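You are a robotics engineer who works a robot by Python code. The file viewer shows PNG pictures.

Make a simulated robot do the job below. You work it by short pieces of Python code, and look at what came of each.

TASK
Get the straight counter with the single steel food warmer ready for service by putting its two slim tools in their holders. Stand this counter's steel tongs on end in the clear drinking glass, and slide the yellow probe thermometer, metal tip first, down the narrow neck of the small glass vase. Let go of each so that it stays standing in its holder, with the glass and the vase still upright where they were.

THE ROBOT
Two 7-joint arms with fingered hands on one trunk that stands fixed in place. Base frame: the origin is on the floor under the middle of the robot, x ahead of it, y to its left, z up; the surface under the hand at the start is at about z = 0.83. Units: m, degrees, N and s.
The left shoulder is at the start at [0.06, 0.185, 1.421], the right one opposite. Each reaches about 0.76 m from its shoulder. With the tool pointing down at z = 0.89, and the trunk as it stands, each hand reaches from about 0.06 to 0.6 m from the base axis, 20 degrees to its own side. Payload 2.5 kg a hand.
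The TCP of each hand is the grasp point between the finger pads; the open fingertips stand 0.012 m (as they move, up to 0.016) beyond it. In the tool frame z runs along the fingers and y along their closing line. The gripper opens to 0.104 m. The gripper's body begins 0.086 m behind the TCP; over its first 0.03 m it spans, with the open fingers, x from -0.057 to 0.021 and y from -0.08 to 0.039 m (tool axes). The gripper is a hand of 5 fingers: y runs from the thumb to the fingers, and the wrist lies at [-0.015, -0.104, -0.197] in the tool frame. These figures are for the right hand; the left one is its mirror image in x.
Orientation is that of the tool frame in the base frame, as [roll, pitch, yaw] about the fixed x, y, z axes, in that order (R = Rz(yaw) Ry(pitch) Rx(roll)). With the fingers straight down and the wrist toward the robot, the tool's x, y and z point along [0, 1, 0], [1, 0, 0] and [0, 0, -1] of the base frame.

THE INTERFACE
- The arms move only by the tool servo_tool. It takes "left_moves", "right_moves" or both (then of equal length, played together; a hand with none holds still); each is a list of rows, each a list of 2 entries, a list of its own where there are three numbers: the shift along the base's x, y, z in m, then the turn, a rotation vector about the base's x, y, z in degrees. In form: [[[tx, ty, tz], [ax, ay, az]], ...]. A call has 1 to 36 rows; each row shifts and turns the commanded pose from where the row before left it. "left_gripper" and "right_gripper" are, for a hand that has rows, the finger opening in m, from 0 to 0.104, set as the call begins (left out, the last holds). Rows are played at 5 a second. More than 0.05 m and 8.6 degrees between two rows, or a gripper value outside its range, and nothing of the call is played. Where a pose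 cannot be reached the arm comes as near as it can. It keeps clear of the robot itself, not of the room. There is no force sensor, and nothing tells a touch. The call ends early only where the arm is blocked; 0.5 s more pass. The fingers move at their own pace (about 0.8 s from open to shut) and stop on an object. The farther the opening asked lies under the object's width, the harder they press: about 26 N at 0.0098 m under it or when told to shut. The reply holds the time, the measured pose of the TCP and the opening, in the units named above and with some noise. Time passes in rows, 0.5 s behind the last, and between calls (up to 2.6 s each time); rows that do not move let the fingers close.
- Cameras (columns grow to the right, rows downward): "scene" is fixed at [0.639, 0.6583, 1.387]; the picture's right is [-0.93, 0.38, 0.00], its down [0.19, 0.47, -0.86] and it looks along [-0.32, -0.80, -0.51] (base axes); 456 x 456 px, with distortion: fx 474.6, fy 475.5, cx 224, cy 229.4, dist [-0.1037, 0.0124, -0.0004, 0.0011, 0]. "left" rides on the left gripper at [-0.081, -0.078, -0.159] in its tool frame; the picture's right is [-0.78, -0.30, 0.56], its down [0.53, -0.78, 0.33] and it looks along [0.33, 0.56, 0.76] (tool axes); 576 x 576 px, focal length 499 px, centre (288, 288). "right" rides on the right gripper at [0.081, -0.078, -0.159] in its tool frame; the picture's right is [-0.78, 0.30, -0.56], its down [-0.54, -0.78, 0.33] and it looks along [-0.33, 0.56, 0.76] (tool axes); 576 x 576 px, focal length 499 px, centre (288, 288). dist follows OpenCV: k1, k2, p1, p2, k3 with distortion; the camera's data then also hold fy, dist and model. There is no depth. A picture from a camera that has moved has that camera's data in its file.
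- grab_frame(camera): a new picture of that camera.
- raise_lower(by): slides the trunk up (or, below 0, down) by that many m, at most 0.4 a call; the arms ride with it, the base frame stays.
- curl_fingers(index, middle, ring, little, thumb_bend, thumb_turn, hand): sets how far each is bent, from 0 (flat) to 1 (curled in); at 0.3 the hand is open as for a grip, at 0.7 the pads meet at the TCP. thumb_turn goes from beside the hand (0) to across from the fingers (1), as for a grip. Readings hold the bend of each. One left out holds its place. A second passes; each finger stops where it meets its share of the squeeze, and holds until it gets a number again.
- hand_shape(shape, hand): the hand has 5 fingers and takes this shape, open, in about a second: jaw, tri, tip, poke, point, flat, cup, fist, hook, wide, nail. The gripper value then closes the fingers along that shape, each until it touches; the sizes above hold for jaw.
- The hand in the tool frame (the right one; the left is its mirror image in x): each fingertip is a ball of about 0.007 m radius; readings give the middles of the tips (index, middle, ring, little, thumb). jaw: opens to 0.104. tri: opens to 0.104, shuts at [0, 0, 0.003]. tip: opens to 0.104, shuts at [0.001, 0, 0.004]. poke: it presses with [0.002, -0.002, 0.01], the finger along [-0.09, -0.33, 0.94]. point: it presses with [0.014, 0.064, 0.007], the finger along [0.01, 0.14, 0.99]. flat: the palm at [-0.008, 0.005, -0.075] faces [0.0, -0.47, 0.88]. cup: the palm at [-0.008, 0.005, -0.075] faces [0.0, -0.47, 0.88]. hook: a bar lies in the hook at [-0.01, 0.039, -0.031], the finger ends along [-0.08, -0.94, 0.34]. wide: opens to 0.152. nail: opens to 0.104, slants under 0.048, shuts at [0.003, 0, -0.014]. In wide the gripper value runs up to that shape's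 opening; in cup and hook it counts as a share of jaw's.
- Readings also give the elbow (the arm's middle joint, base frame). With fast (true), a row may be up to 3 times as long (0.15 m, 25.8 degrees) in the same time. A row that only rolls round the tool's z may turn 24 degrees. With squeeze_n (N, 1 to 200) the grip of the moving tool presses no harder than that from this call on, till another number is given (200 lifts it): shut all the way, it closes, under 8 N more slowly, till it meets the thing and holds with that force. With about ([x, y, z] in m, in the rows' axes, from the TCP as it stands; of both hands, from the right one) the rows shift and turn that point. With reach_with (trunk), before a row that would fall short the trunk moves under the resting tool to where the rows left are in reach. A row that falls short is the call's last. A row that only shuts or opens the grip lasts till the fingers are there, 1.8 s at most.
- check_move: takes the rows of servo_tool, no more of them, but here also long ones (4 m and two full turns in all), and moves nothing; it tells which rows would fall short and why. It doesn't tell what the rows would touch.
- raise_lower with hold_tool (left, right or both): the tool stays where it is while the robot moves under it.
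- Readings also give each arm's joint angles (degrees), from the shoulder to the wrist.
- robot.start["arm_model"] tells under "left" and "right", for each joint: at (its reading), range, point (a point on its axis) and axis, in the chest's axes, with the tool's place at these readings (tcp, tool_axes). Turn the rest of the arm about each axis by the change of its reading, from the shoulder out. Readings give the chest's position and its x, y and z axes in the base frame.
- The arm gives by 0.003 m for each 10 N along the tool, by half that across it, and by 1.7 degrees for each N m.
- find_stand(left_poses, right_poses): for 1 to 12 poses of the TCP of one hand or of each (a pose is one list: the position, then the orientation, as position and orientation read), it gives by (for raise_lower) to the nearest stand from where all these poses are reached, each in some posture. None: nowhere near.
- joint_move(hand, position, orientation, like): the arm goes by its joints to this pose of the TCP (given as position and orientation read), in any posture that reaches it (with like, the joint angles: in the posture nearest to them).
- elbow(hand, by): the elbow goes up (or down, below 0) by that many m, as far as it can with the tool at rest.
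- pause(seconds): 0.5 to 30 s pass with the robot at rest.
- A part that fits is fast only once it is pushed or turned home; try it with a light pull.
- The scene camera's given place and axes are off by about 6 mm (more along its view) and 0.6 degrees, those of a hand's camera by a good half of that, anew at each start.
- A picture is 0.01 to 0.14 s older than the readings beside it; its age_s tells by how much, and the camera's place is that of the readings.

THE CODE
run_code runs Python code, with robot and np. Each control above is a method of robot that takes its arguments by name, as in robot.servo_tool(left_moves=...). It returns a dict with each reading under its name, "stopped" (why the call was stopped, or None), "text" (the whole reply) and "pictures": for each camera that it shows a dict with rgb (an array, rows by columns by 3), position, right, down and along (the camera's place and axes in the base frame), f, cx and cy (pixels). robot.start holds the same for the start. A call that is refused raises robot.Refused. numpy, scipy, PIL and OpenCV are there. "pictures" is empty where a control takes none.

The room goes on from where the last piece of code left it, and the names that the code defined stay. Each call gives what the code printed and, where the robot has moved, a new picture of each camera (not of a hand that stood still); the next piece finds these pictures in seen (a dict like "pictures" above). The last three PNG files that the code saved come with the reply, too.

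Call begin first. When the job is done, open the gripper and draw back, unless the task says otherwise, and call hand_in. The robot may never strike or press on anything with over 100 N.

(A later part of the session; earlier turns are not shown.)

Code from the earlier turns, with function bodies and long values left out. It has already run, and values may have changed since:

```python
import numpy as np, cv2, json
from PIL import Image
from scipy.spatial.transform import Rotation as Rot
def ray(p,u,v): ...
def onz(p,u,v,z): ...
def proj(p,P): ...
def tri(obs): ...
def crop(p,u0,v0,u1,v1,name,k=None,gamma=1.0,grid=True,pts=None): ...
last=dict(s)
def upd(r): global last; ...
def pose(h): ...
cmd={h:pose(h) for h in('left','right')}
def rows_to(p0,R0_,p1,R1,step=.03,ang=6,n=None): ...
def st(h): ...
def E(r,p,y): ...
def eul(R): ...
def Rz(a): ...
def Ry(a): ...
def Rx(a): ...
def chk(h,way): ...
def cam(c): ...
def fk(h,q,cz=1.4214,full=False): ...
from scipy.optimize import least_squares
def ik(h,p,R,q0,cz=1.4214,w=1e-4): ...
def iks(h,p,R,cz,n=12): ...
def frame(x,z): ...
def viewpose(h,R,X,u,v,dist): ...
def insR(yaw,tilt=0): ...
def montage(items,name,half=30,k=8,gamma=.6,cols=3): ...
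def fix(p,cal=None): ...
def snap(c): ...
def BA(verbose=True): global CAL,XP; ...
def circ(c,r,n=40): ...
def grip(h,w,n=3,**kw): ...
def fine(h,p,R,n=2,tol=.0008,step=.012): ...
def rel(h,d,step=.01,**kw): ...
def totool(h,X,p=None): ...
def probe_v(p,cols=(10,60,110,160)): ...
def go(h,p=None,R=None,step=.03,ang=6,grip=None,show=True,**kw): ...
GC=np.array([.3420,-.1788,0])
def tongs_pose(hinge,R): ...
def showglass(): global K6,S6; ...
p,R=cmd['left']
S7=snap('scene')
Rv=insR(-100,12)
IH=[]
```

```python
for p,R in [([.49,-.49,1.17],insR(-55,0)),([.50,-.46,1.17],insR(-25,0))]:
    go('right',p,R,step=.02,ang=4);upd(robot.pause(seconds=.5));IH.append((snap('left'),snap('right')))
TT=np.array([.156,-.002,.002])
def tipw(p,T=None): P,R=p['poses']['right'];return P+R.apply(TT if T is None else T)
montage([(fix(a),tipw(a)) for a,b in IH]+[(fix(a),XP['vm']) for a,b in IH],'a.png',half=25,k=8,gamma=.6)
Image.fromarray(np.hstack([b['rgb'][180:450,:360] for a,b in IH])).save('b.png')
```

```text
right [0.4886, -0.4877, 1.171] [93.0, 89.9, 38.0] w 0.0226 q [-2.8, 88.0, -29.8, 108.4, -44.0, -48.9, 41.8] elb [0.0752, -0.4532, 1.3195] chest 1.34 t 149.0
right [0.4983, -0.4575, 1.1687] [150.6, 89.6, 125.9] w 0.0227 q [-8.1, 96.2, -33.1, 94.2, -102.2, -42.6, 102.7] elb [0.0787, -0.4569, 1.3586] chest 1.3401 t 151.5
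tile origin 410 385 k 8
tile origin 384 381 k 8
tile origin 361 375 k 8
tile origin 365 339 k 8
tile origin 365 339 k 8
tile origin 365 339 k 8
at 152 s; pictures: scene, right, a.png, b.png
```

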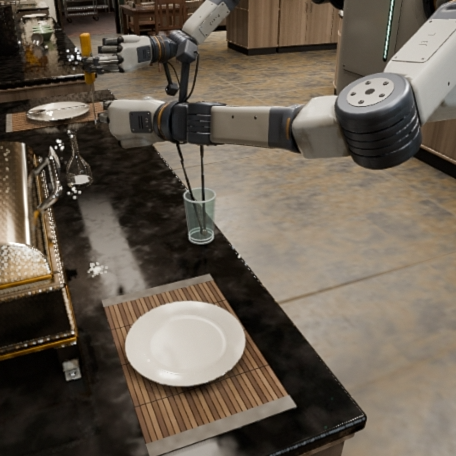

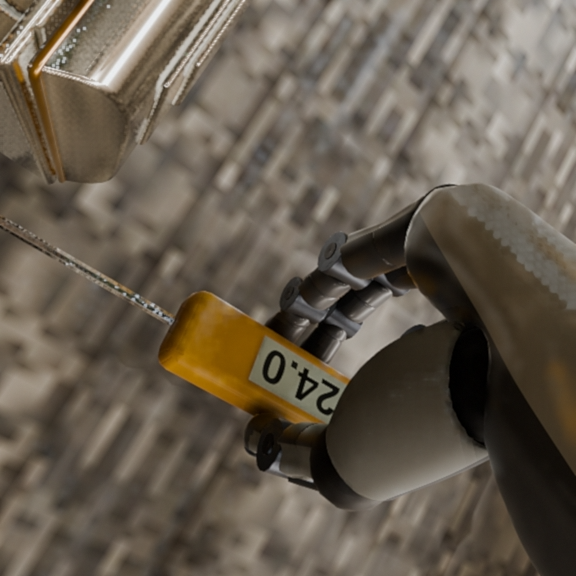

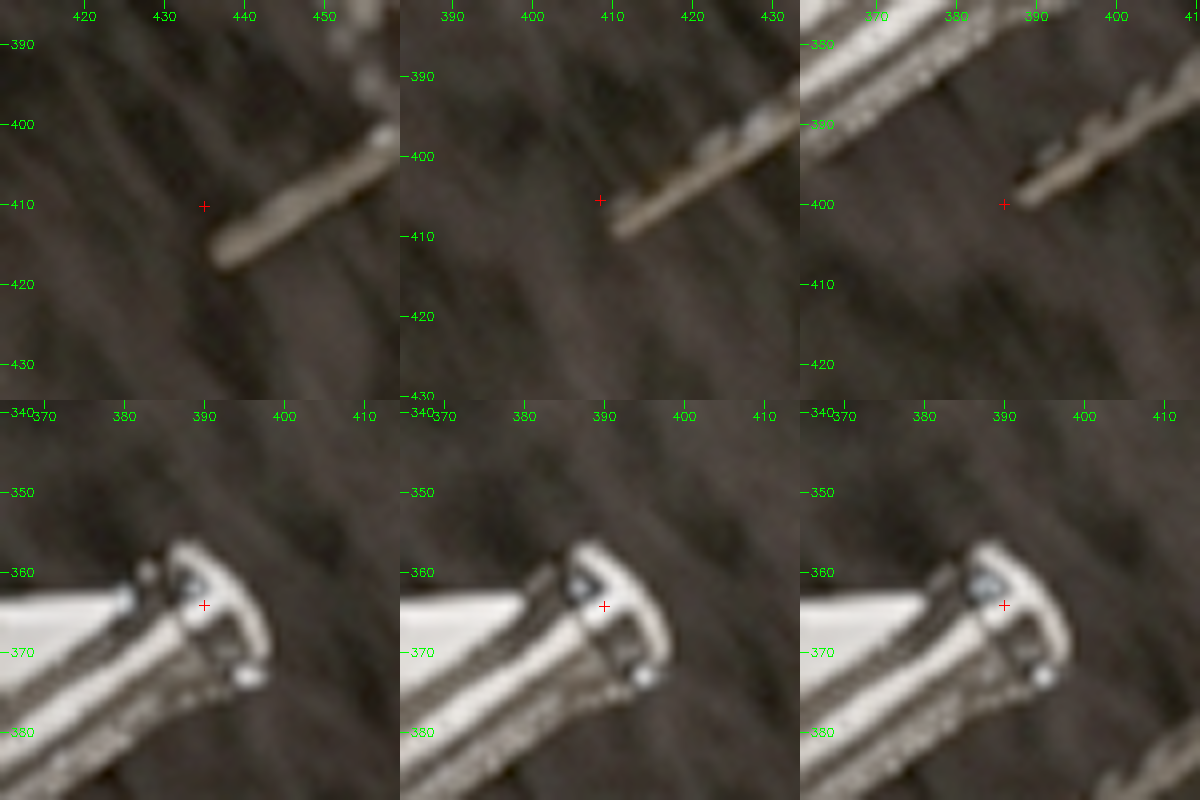

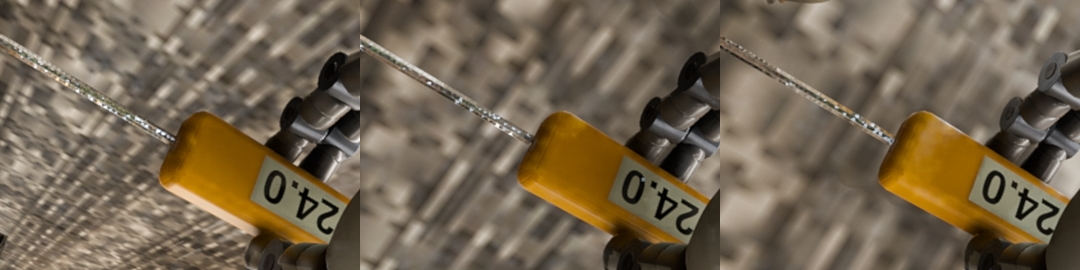

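```python
tp=[(436.5,416.3),(410,408.5),(387.3,399)]
off=np.array([391.7,365.4])-proj(fix(IH[1][0]),XP['vm'])[0];print(off)
b=fix(IH[1][1]);o,d1=ray(b,171,320);_,d2=ray(b,0,220.5);nn=np.cross(d1,d2);nn/=np.linalg.norm(nn)
def f(x,wpl=1):
    r=[proj(fix(a),tipw(a,x[:3]))[0]+x[3:5]-uv for (a,_),uv in zip(IH,tp)]
    return np.r_[np.concatenate(r)/.7,(x[3:5]-off)/1.0,wpl*(tipw(b,x[:3])-o)@nn/.0012]
for wpl in(1,0):
    sol=least_squares(f,np.r_[TT,0,0],x_scale=[.001]*3+[1,1],args=(wpl,));print(sol.x,sol.fun,np.sqrt(np.diag(np.linalg.inv(sol.jac.T@sol.jac))))
    if wpl: TT1=sol.x[:3]
# neck point on the right camera's ray at 0.111 from the tip
tw=tipw(b,TT1);ts=np.linspace(.12,.25,1301);P=o+ts[:,None]*d1;L=np.linalg.norm(P-tw,axis=1)
for t in(.17,.175,.18,.185,.19): print(t,totool('right',o+t*d1,b),np.linalg.norm(o+t*d1-tw))
crop(IH[1][1],0,190,200,350,'a.png',pts=None)
montage([(fix(a),tipw(a,[.045,-.003,.002])) for a,b_ in IH],'b.png',half=25,k=8,gamma=.6)
```

```text
[1.6623 1.1216]
[ 0.1596 -0.0062  0.0062  1.2314  0.7622] [ 1.315  -1.2549  0.3586 -0.1681 -1.3719  1.6744 -0.431  -0.3593 -1.19  ] [0.0013 0.0008 0.001  0.9502 0.893 ]
[ 0.1601 -0.0072  0.0067  0.9781  0.2796] [ 1.4473 -0.5896  0.4992  0.0106 -1.4675  1.1684 -0.6843 -0.842   0.    ] [0.0013 0.001  0.001  0.9644 0.9433]
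0.17 [ 0.0535 -0.0076 -0.0036] 0.10660733471938391
0.175 [ 0.0525 -0.0055  0.0008] 0.10720799253470693
0.18 [ 0.0516 -0.0034  0.0053] 0.10803695437521714
0.185 [ 0.0507 -0.0013  0.0097] 0.10908901575329992
0.19 [0.0498 0.0008 0.0141] 0.1103577963053571
tile origin 502 331 k 8
tile origin 479 321 k 8
tile origin 457 312 k 8
at 152 s; pictures: a.png, b.png
```

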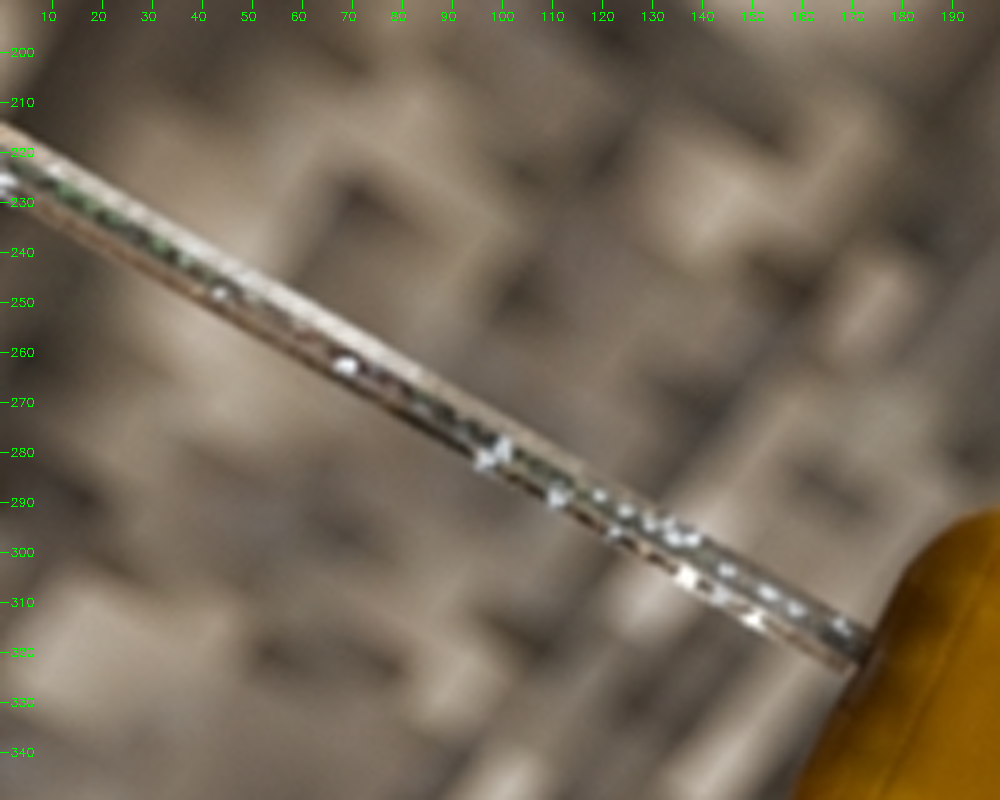

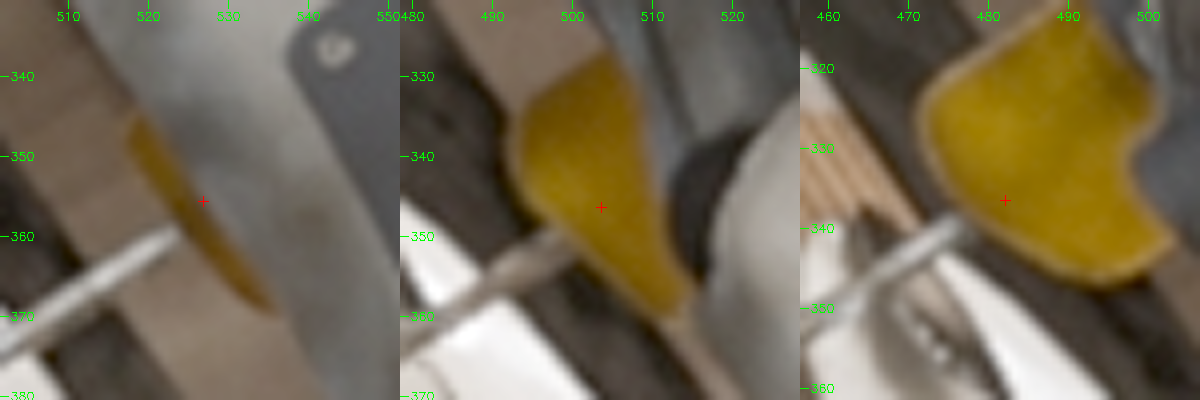

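```python
TT=np.array([.159,-.006,.006]);NK=np.array([.049,-.0033,.005])
axT=(TT-NK)/np.linalg.norm(TT-NK)
R=insR(-62,0);w=R.apply(axT);c=np.cross(w,[0,0,-1]);RI=Rot.from_rotvec(c/np.linalg.norm(c)*np.arcsin(np.linalg.norm(c)))*R;print(RI.apply(axT))
VM=np.array([.5541,-.5761,.979])
def tpose(h,dxy=(0,0)): return VM+[dxy[0],dxy[1],h]-RI.apply(TT)
chk('right',[(tpose(.035),RI),(tpose(0),RI),(tpose(-.05),RI),(tpose(-.11),RI)])
go('right',tpose(.035),RI,step=.02,ang=4)
fine('right',tpose(.012),RI,n=3,step=.008)
def showvase():
    global KL,KS,KR
    KL=snap('left');KS=snap('scene');KR=snap('right')
    t=tipw(KL);print('tip',t,'rel',t-VM)
    u,v=proj(fix(KL),VM)[0].astype(int)
    crop(fix(KL),u-50,v-45,u+60,v+45,'a.png',gamma=.6,pts=[t,VM])
    crop(fix(KS),45,85,105,195,'b.png',gamma=.6,pts=[t,VM])
showvase()
```

```text
[ 0. -0. -1.]
every row is in reach
right fingertips at the last pose, as now bent (base frame): [[0.569, -0.566, 1.02], [0.569, -0.566, 1.038], [0.518, -0.515, 1.055], [0.514, -0.512, 1.067], [0.534, -0.584, 1.028]]
right [0.5543, -0.5672, 1.1739] [107.8, 88.5, 45.8] w 0.023 q [21.3, 68.9, -31.9, 80.5, -40.8, -29.5, 26.7] elb [0.1148, -0.4356, 1.2446] chest 1.3401 t 154.4
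right [0.5536, -0.5721, 1.1507] [123.8, 88.4, 61.9] w 0.023 q [19.7, 65.6, -30.4, 76.6, -47.7, -27.8, 31.4] elb [0.1184, -0.4235, 1.2339] chest 1.3401 t 157.1
err [-0.0002 -0.001   0.0006] [0.29   0.2411 0.1049]
tip [ 0.5532 -0.5763  0.9915] rel [-0.0009 -0.0002  0.0125]
at 157 s; pictures: scene, right, a.png, b.png
```

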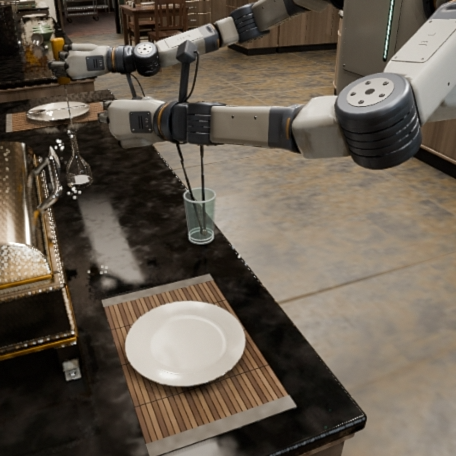

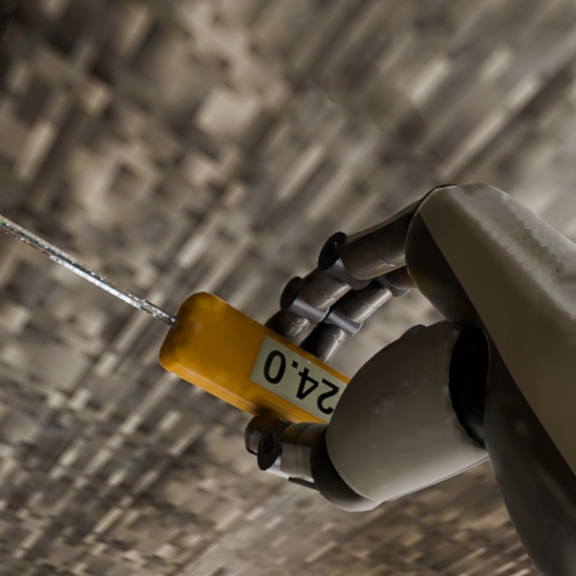

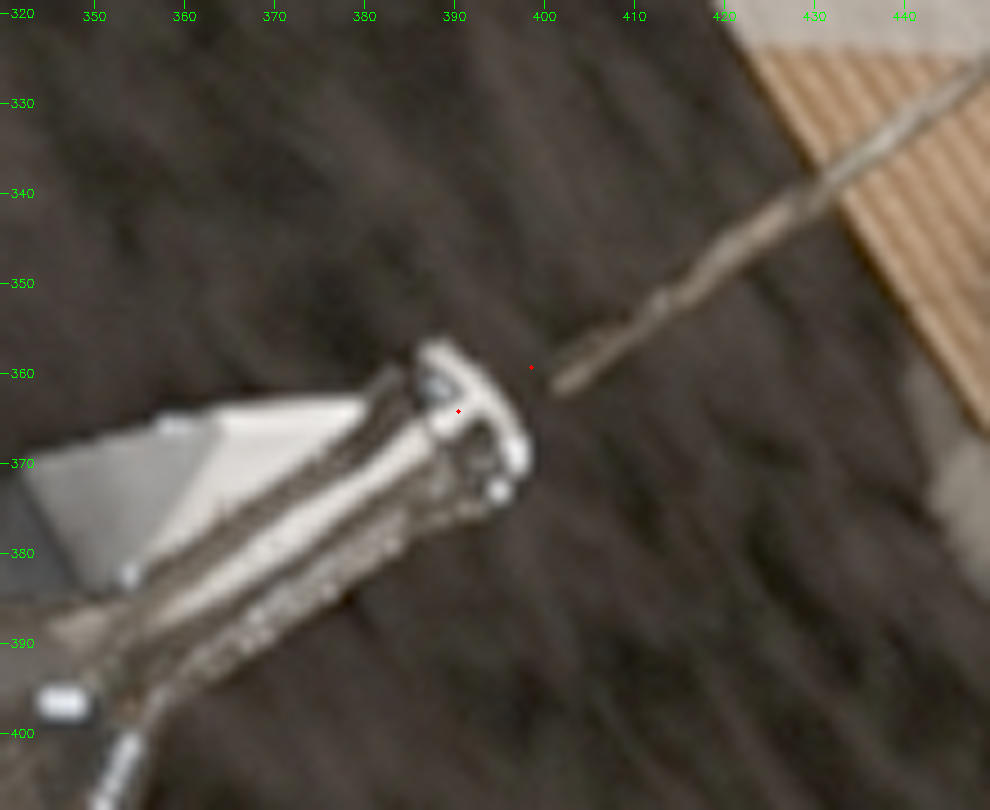

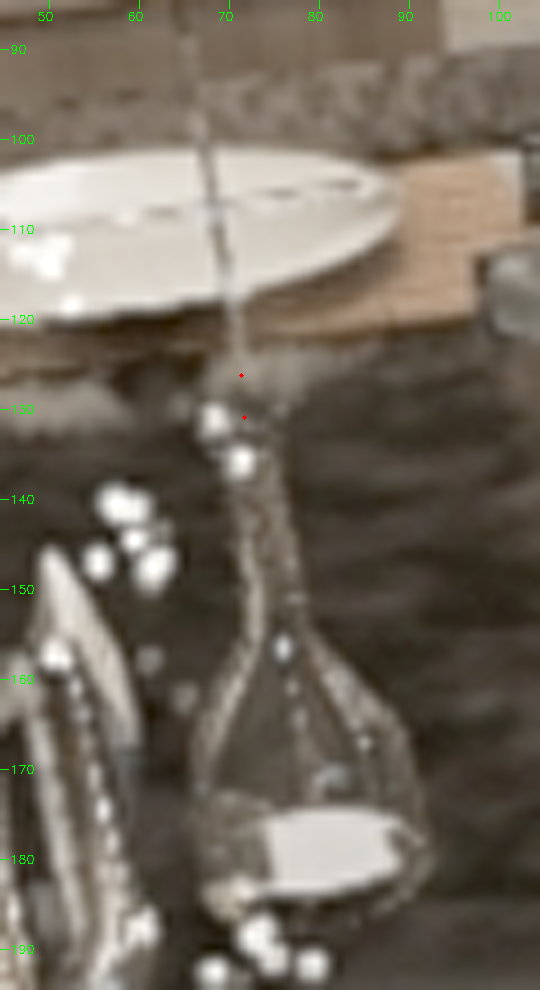

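```python
fine('right',tpose(.006,(.0012,.0003)),RI,n=2,step=.004)
rel('right',[0,0,-.02],step=.004)
showvase()
```

```text
right [0.5552, -0.571, 1.1441] [105.2, 88.4, 43.3] w 0.0227 q [19.5, 63.8, -29.9, 75.2, -51.2, -27.6, 33.2] elb [0.1181, -0.422, 1.2226] chest 1.3401 t 158.1
err [ 0.0002 -0.0002 -0.    ] [-0.0245 -0.1694  0.0981]
right [0.5532, -0.5718, 1.124] [105.2, 88.4, 43.3] w 0.0224 q [18.4, 60.9, -28.9, 71.9, -58.5, -27.0, 38.4] elb [0.1204, -0.414, 1.2158] chest 1.3401 t 159.6
tip [ 0.554  -0.5769  0.9649] rel [-0.0001 -0.0008 -0.0141]
at 160 s; pictures: scene, right, a.png, b.png
```

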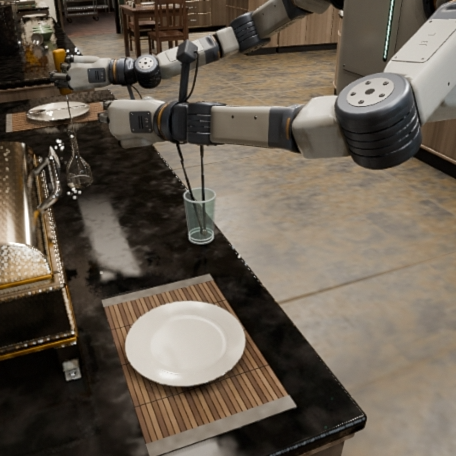

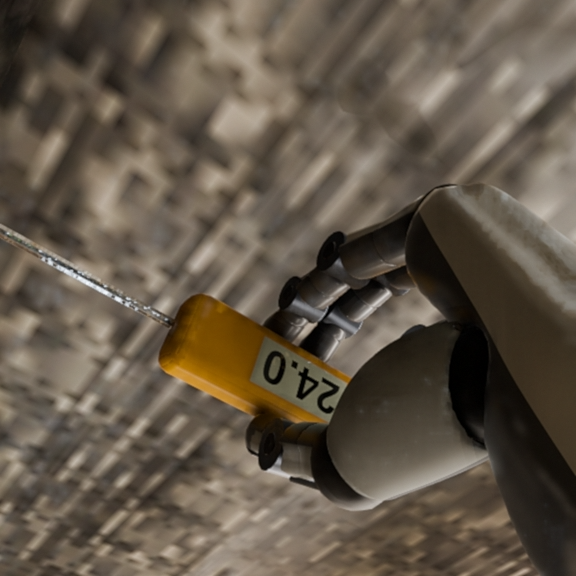

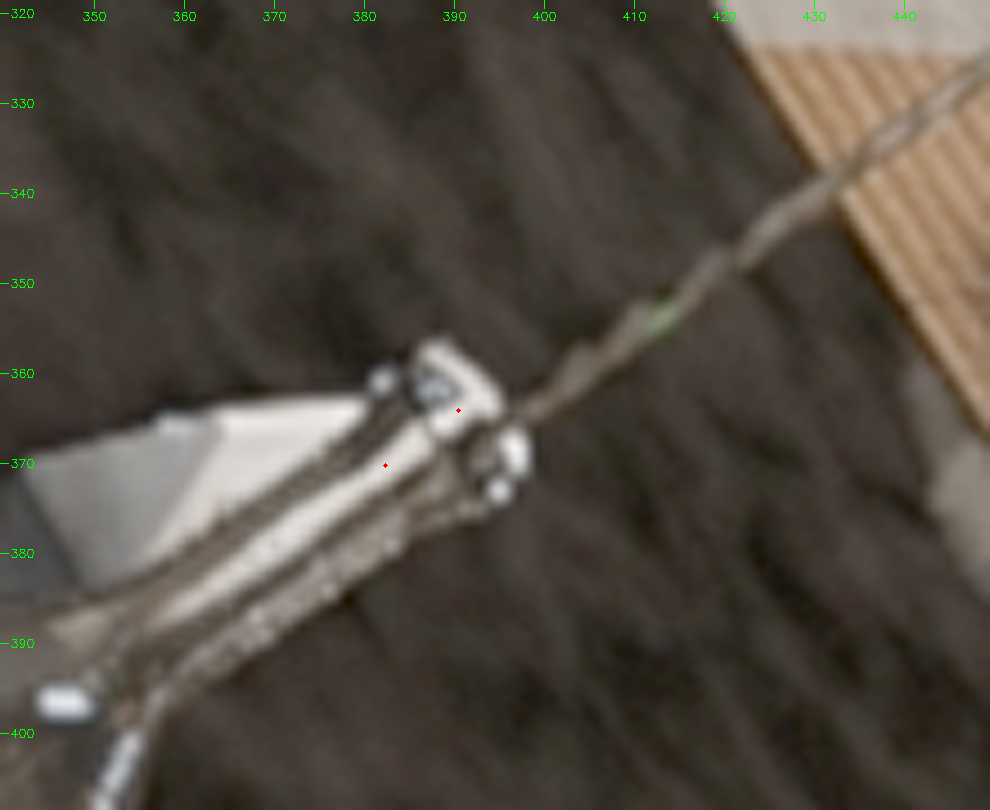

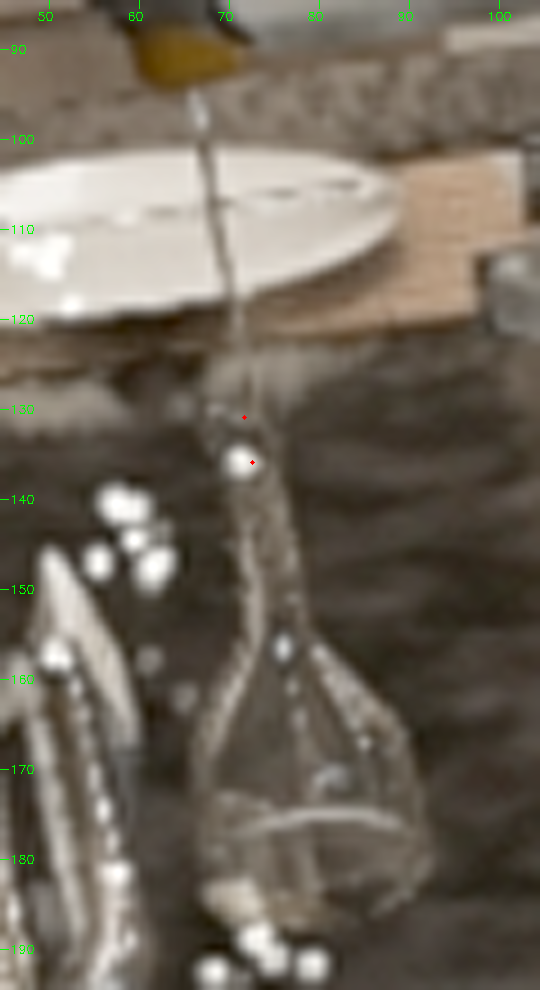

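```python
rel('right',[.003,.001,0],step=.003)
rel('right',[0,0,-.02],step=.004)
showvase()
```

```text
right [0.5575, -0.5691, 1.1228] [107.3, 88.4, 45.4] w 0.0233 q [19.3, 60.2, -29.2, 71.3, -58.4, -26.7, 37.7] elb [0.1247, -0.4143, 1.2121] chest 1.3401 t 160.6
right [0.5566, -0.5689, 1.1024] [103.6, 88.3, 41.7] w 0.0233 q [19.1, 57.2, -29.0, 67.5, -66.1, -26.4, 43.4] elb [0.1259, -0.4075, 1.2004] chest 1.3401 t 162.3
tip [ 0.5577 -0.5739  0.9433] rel [ 0.0036  0.0022 -0.0357]
at 162 s; pictures: scene, right, a.png, b.png
```

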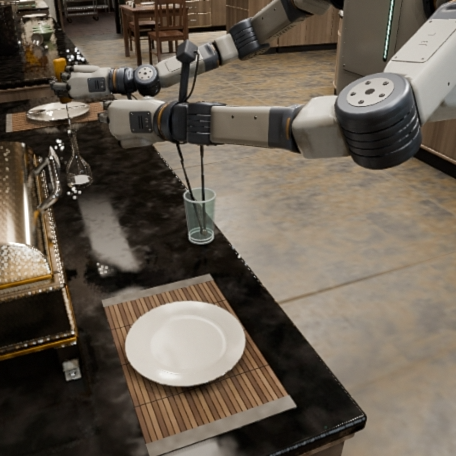

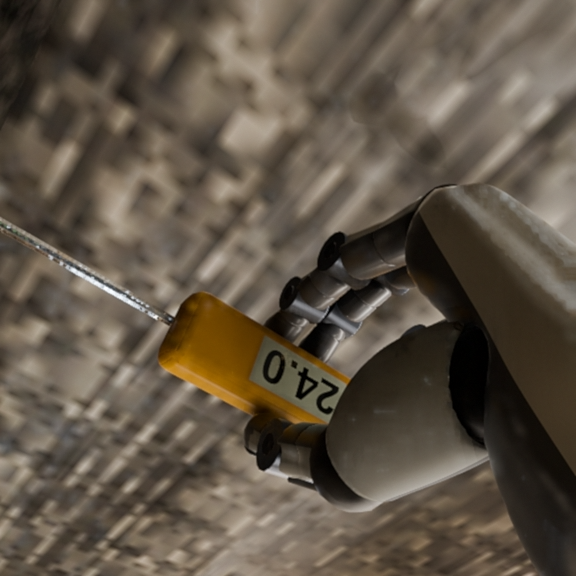

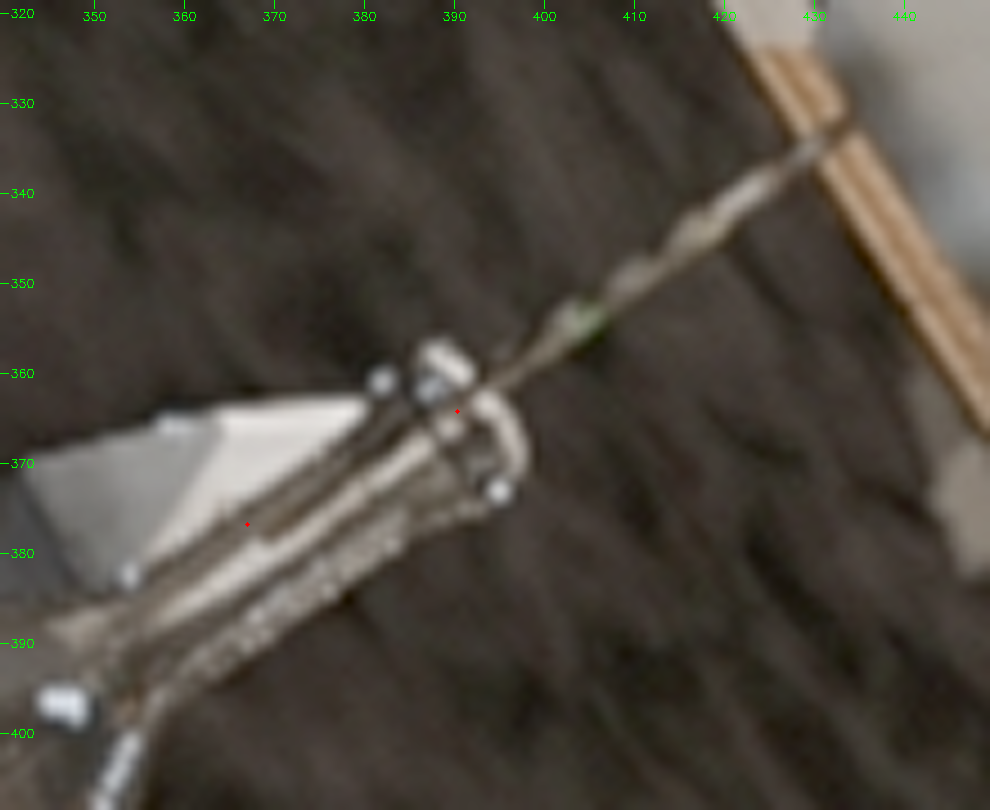

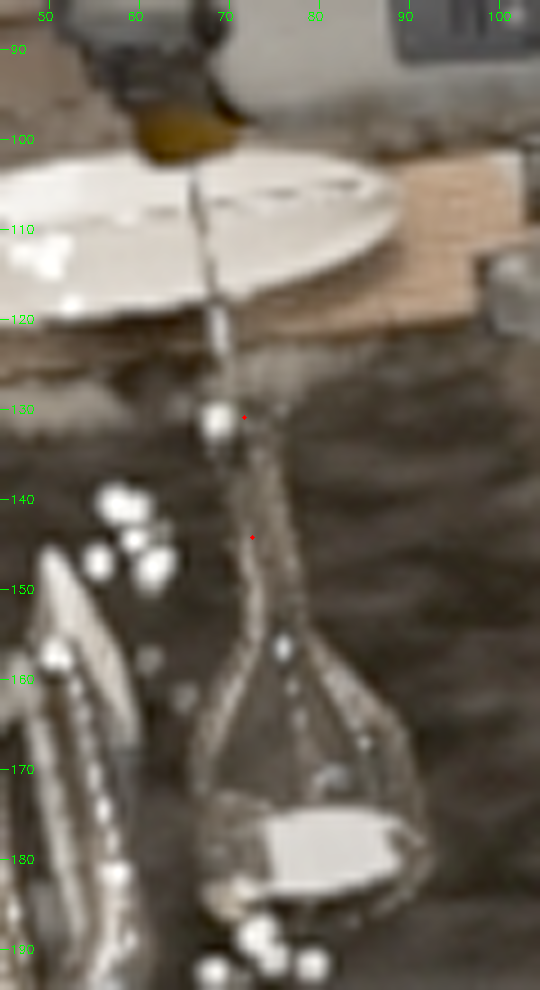

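```python
rel('right',[-.0015,-.001,-.028],step=.004)
showvase()
crop(fix(KR),0,170,220,360,'c.png',gamma=.8,pts=circ(VM,.012,20))
```

```text
right [0.5557, -0.5704, 1.0752] [106.8, 88.4, 44.9] w 0.0223 q [20.1, 53.6, -30.6, 61.2, -77.1, -26.9, 53.3] elb [0.1325, -0.3959, 1.1893] chest 1.3401 t 164.2
tip [ 0.5564 -0.5754  0.9161] rel [ 0.0023  0.0007 -0.0629]
at 164 s; pictures: scene, right, a.png, b.png, c.png
```

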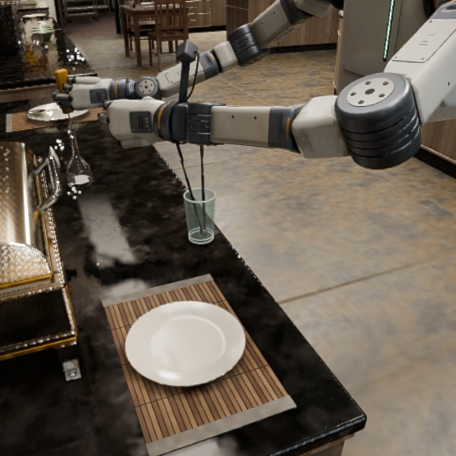

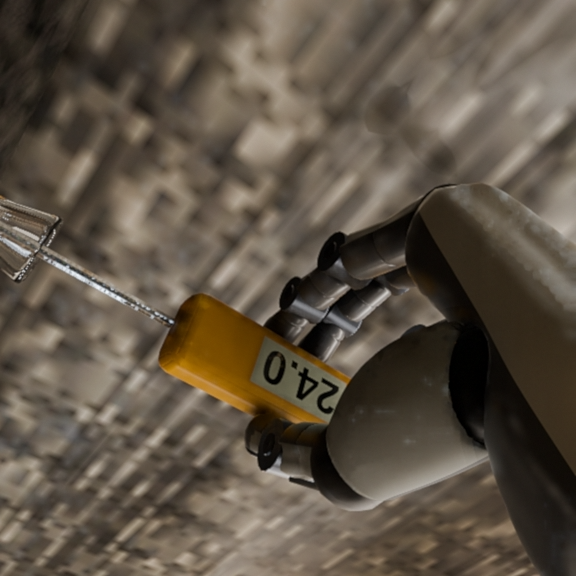

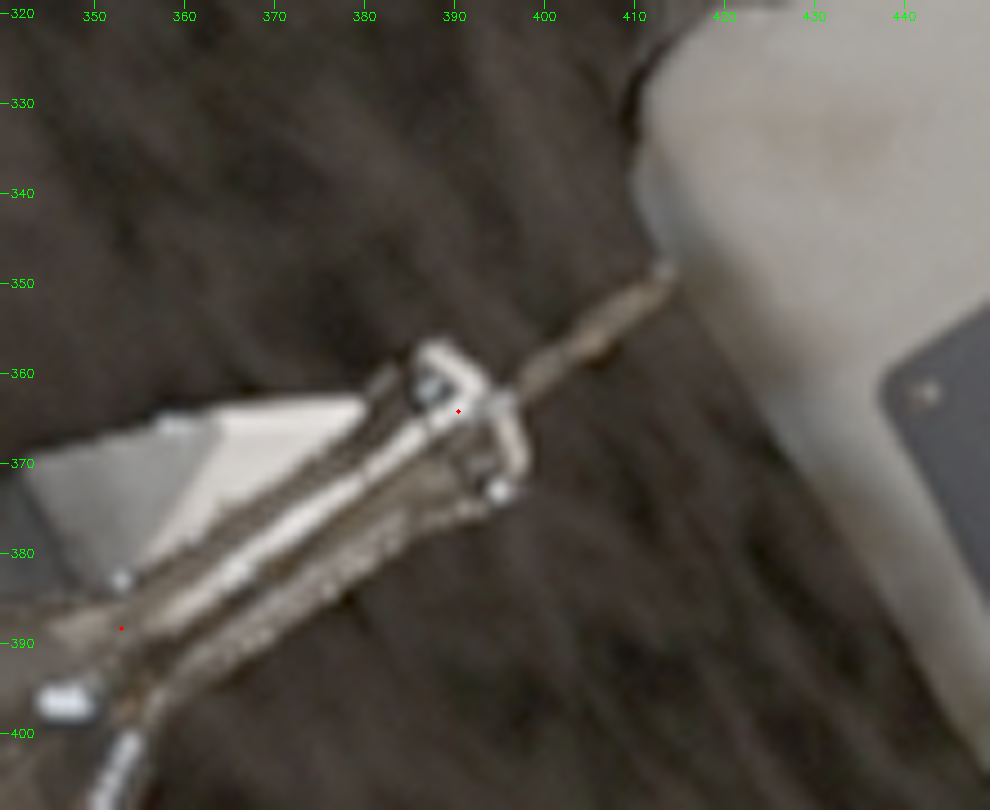

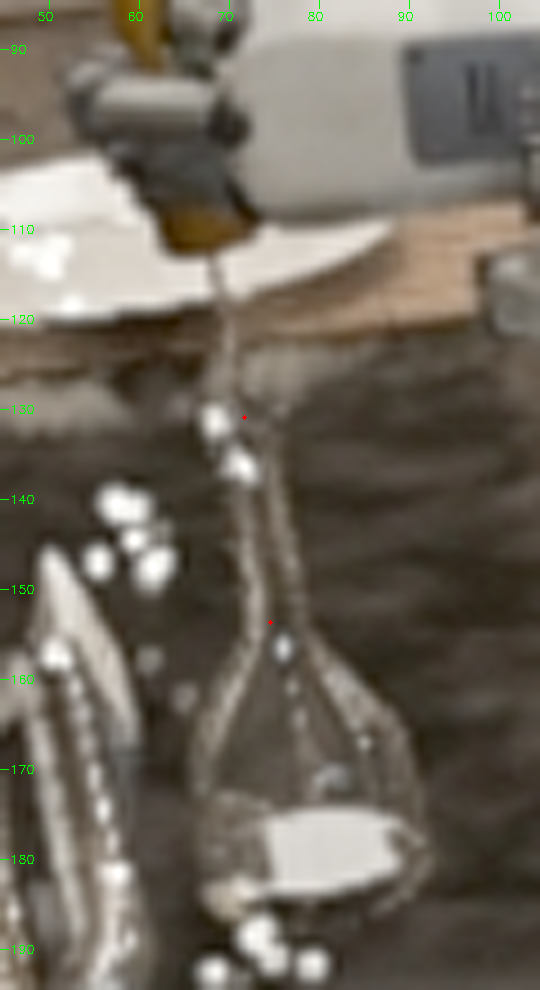

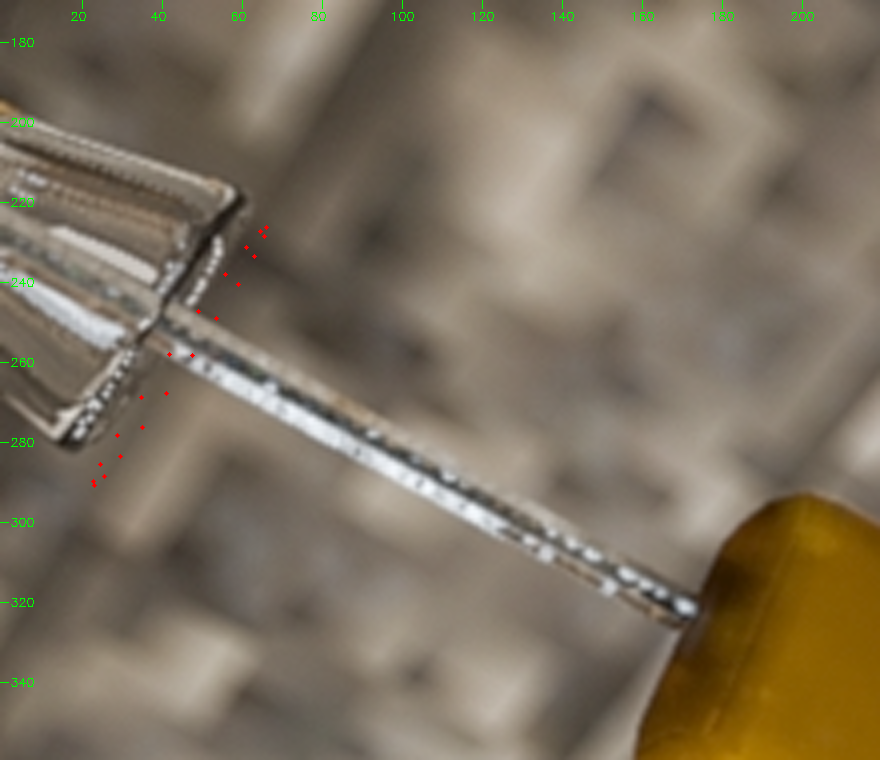

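```python
rel('right',[0,0,-.02],step=.005)
rel('right',[0,0,-.02],step=.005)
showvase()
crop(fix(KR),40,220,260,410,'c.png',gamma=.8,pts=circ(VM,.012,20))
```

```text
right [0.5557, -0.5703, 1.0565] [104.3, 88.3, 42.4] w 0.0221 q [22.2, 51.0, -33.5, 55.2, -85.0, -28.2, 61.5] elb [0.145, -0.3868, 1.1809] chest 1.3401 t 165.8
right [0.5569, -0.5702, 1.0358] [104.9, 88.5, 43.0] w 0.021 q [24.6, 48.5, -37.1, 48.9, -91.4, -30.3, 69.0] elb [0.1509, -0.3791, 1.1733] chest 1.3401 t 167.2
tip [ 0.5575 -0.5755  0.8767] rel [ 0.0034  0.0006 -0.1023]
at 167 s; pictures: scene, right, a.png, b.png, c.png
```

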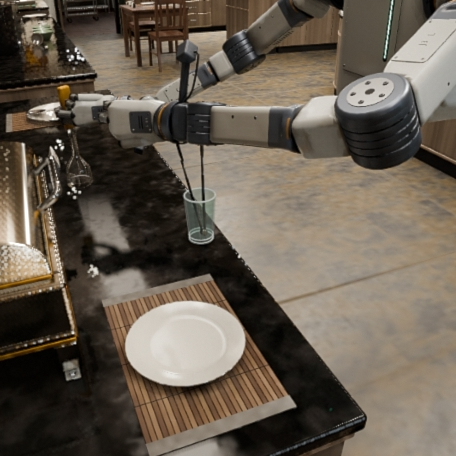

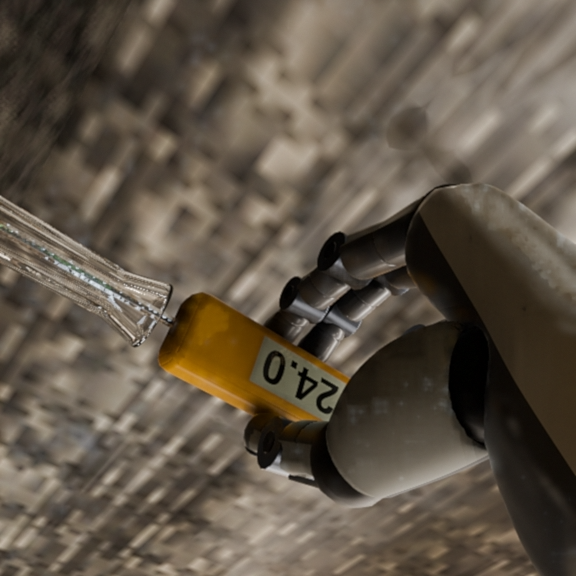

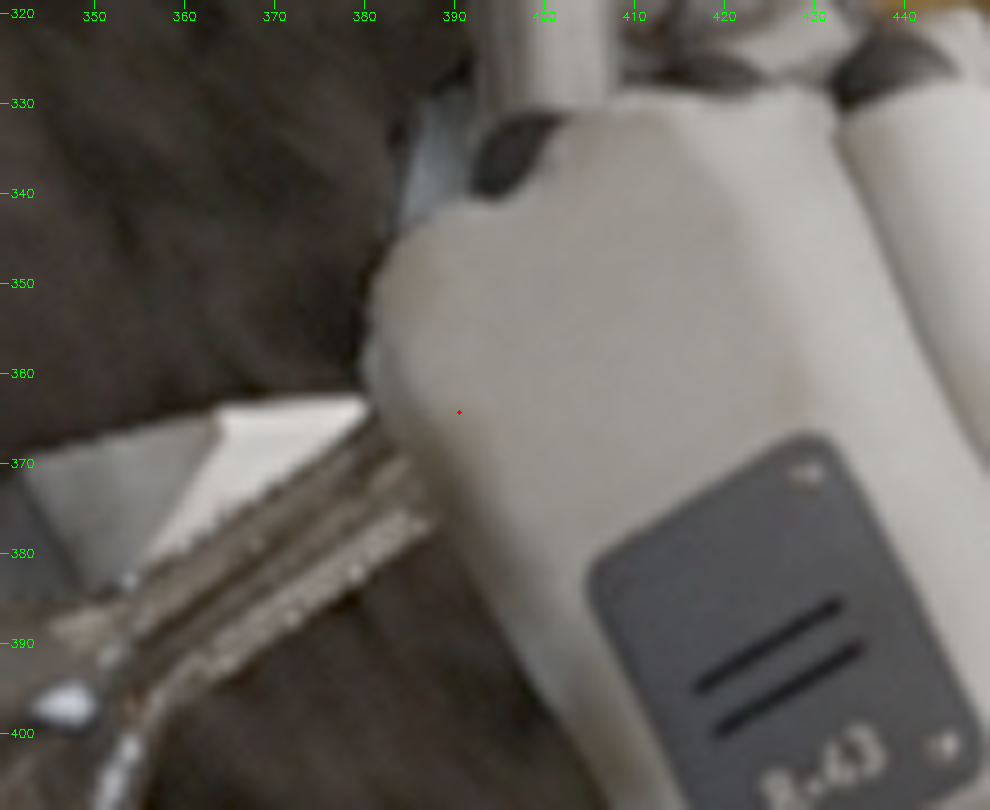

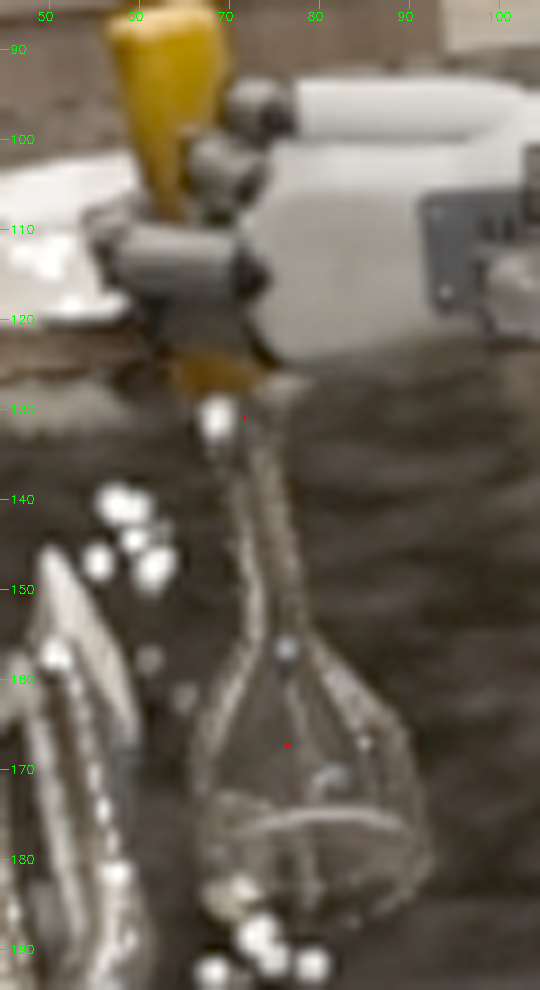

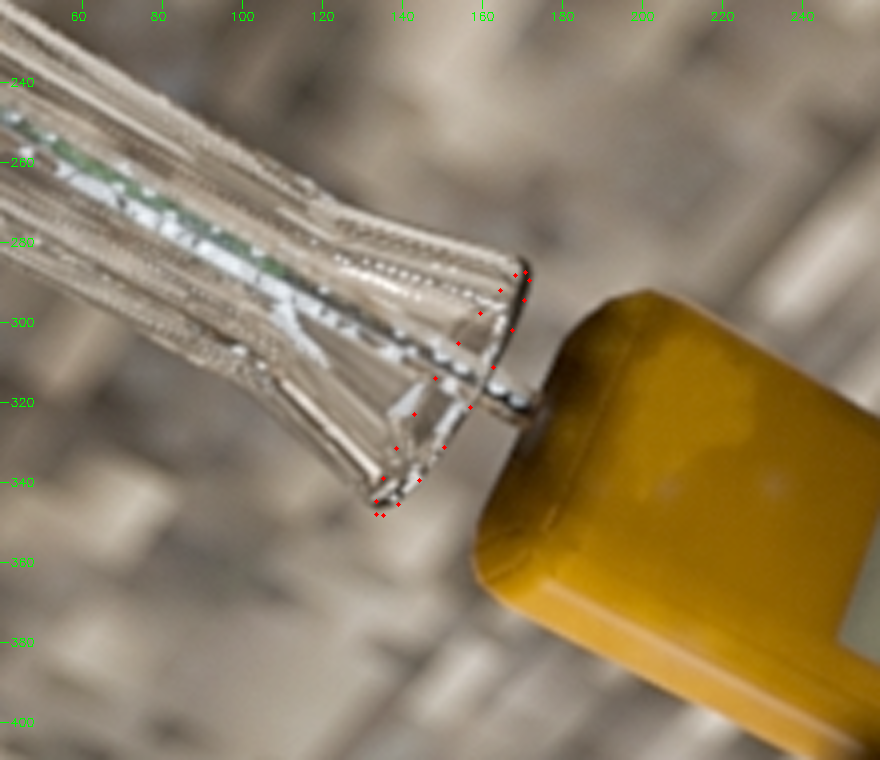

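```python
rel('right',[-.001,0,-.0065],step=.002)
KR0=snap('right')
for w in (.027,.032,.040):
    r=upd(robot.servo_tool(right_moves=[[[0,0,0],[0,0,0]]],right_gripper=w));print(last['right_gripper_width'])
upd(robot.pause(seconds=.5))
KR=snap('right')
Image.fromarray(np.hstack([KR0['rgb'][150:520,:400],KR['rgb'][150:520,:400]])).resize((1400,648)).save('a.png')
```

```text
right [0.5547, -0.5703, 1.0287] [104.9, 88.5, 43.0] w 0.021 q [25.0, 47.9, -38.2, 47.1, -93.1, -31.1, 71.3] elb [0.1532, -0.3798, 1.1774] chest 1.3401 t 168.2
0.0263
0.032
0.039
at 171 s; pictures: scene, right, a.png
```

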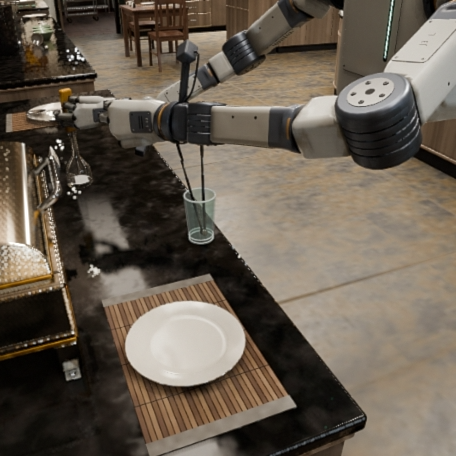

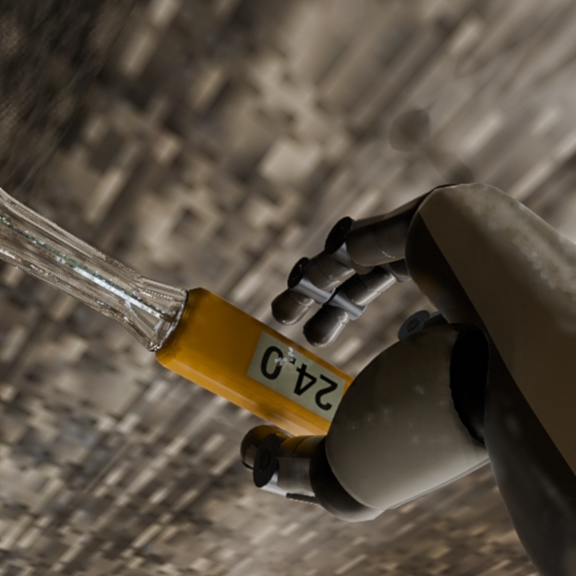

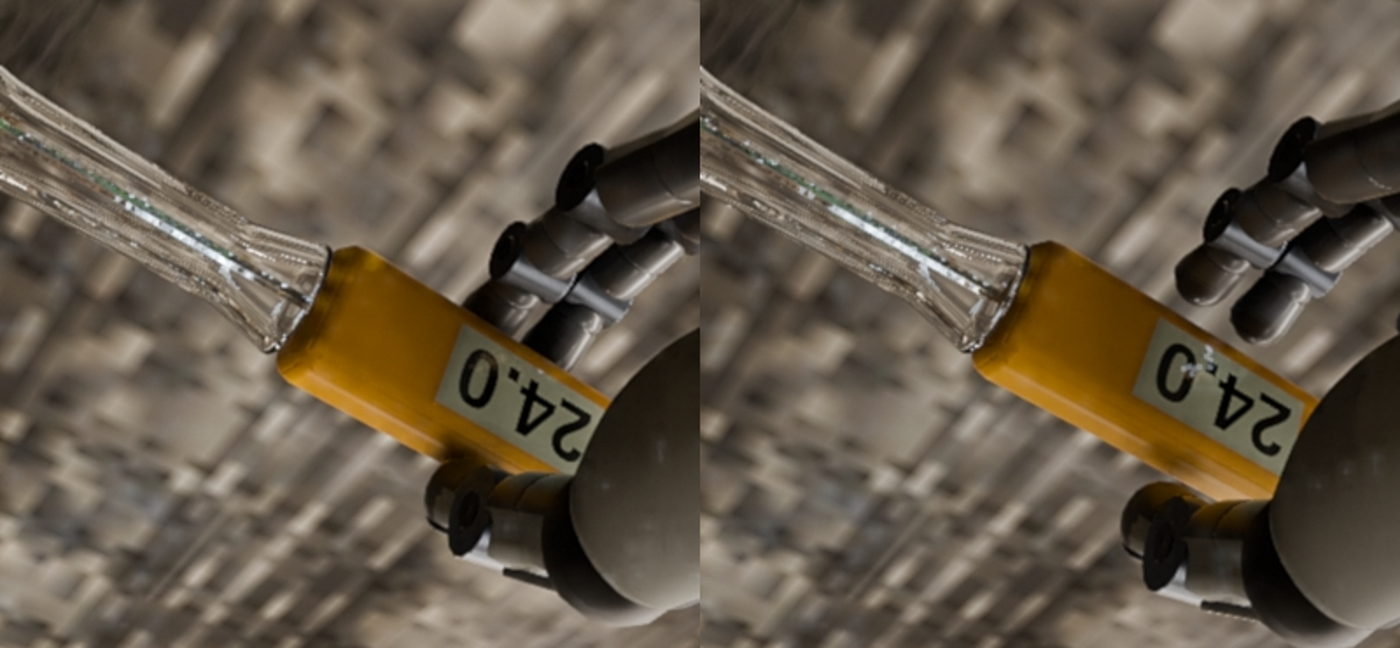

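```python
grip('right',.08,n=3)
p,R=cmd['right']
go('right',p-R.apply([0,0,.06]),R,step=.008)
p,R=cmd['right']
go('right',p+[-.08,-.02,.07],R,step=.015)
go('left',[.45,-.03,1.18],insR(-95,15),step=.02,grip=.09)
upd(robot.pause(seconds=2))
F1=snap('right');F2=snap('left');F3=snap('scene')
crop(fix(F3),30,60,250,260,'a.png',gamma=.75,pts=np.r_[[VM],circ([GC[0],GC[1],.934],.0345,12)])
```

```text
right w 0.0805 bend [0.39, 0.39, 0.95, 0.96, 0.4, 0.99] 
 [[0.0081, 0.0472, 0.0044], [-0.008, 0.0472, 0.0039], [-0.025, -0.0061, -0.0551], [-0.0358, -0.0087, -0.0616], [-0.0004, -0.0477, 0.003]]
right [0.5262, -0.5179, 1.0294] [103.4, 88.3, 41.5] w 0.0805 q [11.3, 50.5, -32.0, 69.1, -74.9, -37.7, 49.0] elb [0.1093, -0.3862, 1.1691] chest 1.3403 t 174.6
right [0.4472, -0.5382, 1.1001] [106.7, 88.3, 44.9] w 0.0805 q [-18.4, 77.0, -20.3, 97.1, -57.2, -51.4, 50.7] elb [0.0587, -0.4457, 1.269] chest 1.3403 t 176.6
left [0.4522, -0.0292, 1.1758] [179.7, 75.1, 84.5] w 0.0895 q [70.3, 52.2, -93.7, 111.2, 142.3, 4.5, 10.8] elb [0.2302, 0.3878, 1.2794] chest 1.3403 t 178.6
at 181 s; pictures: scene, right, left, a.png
```

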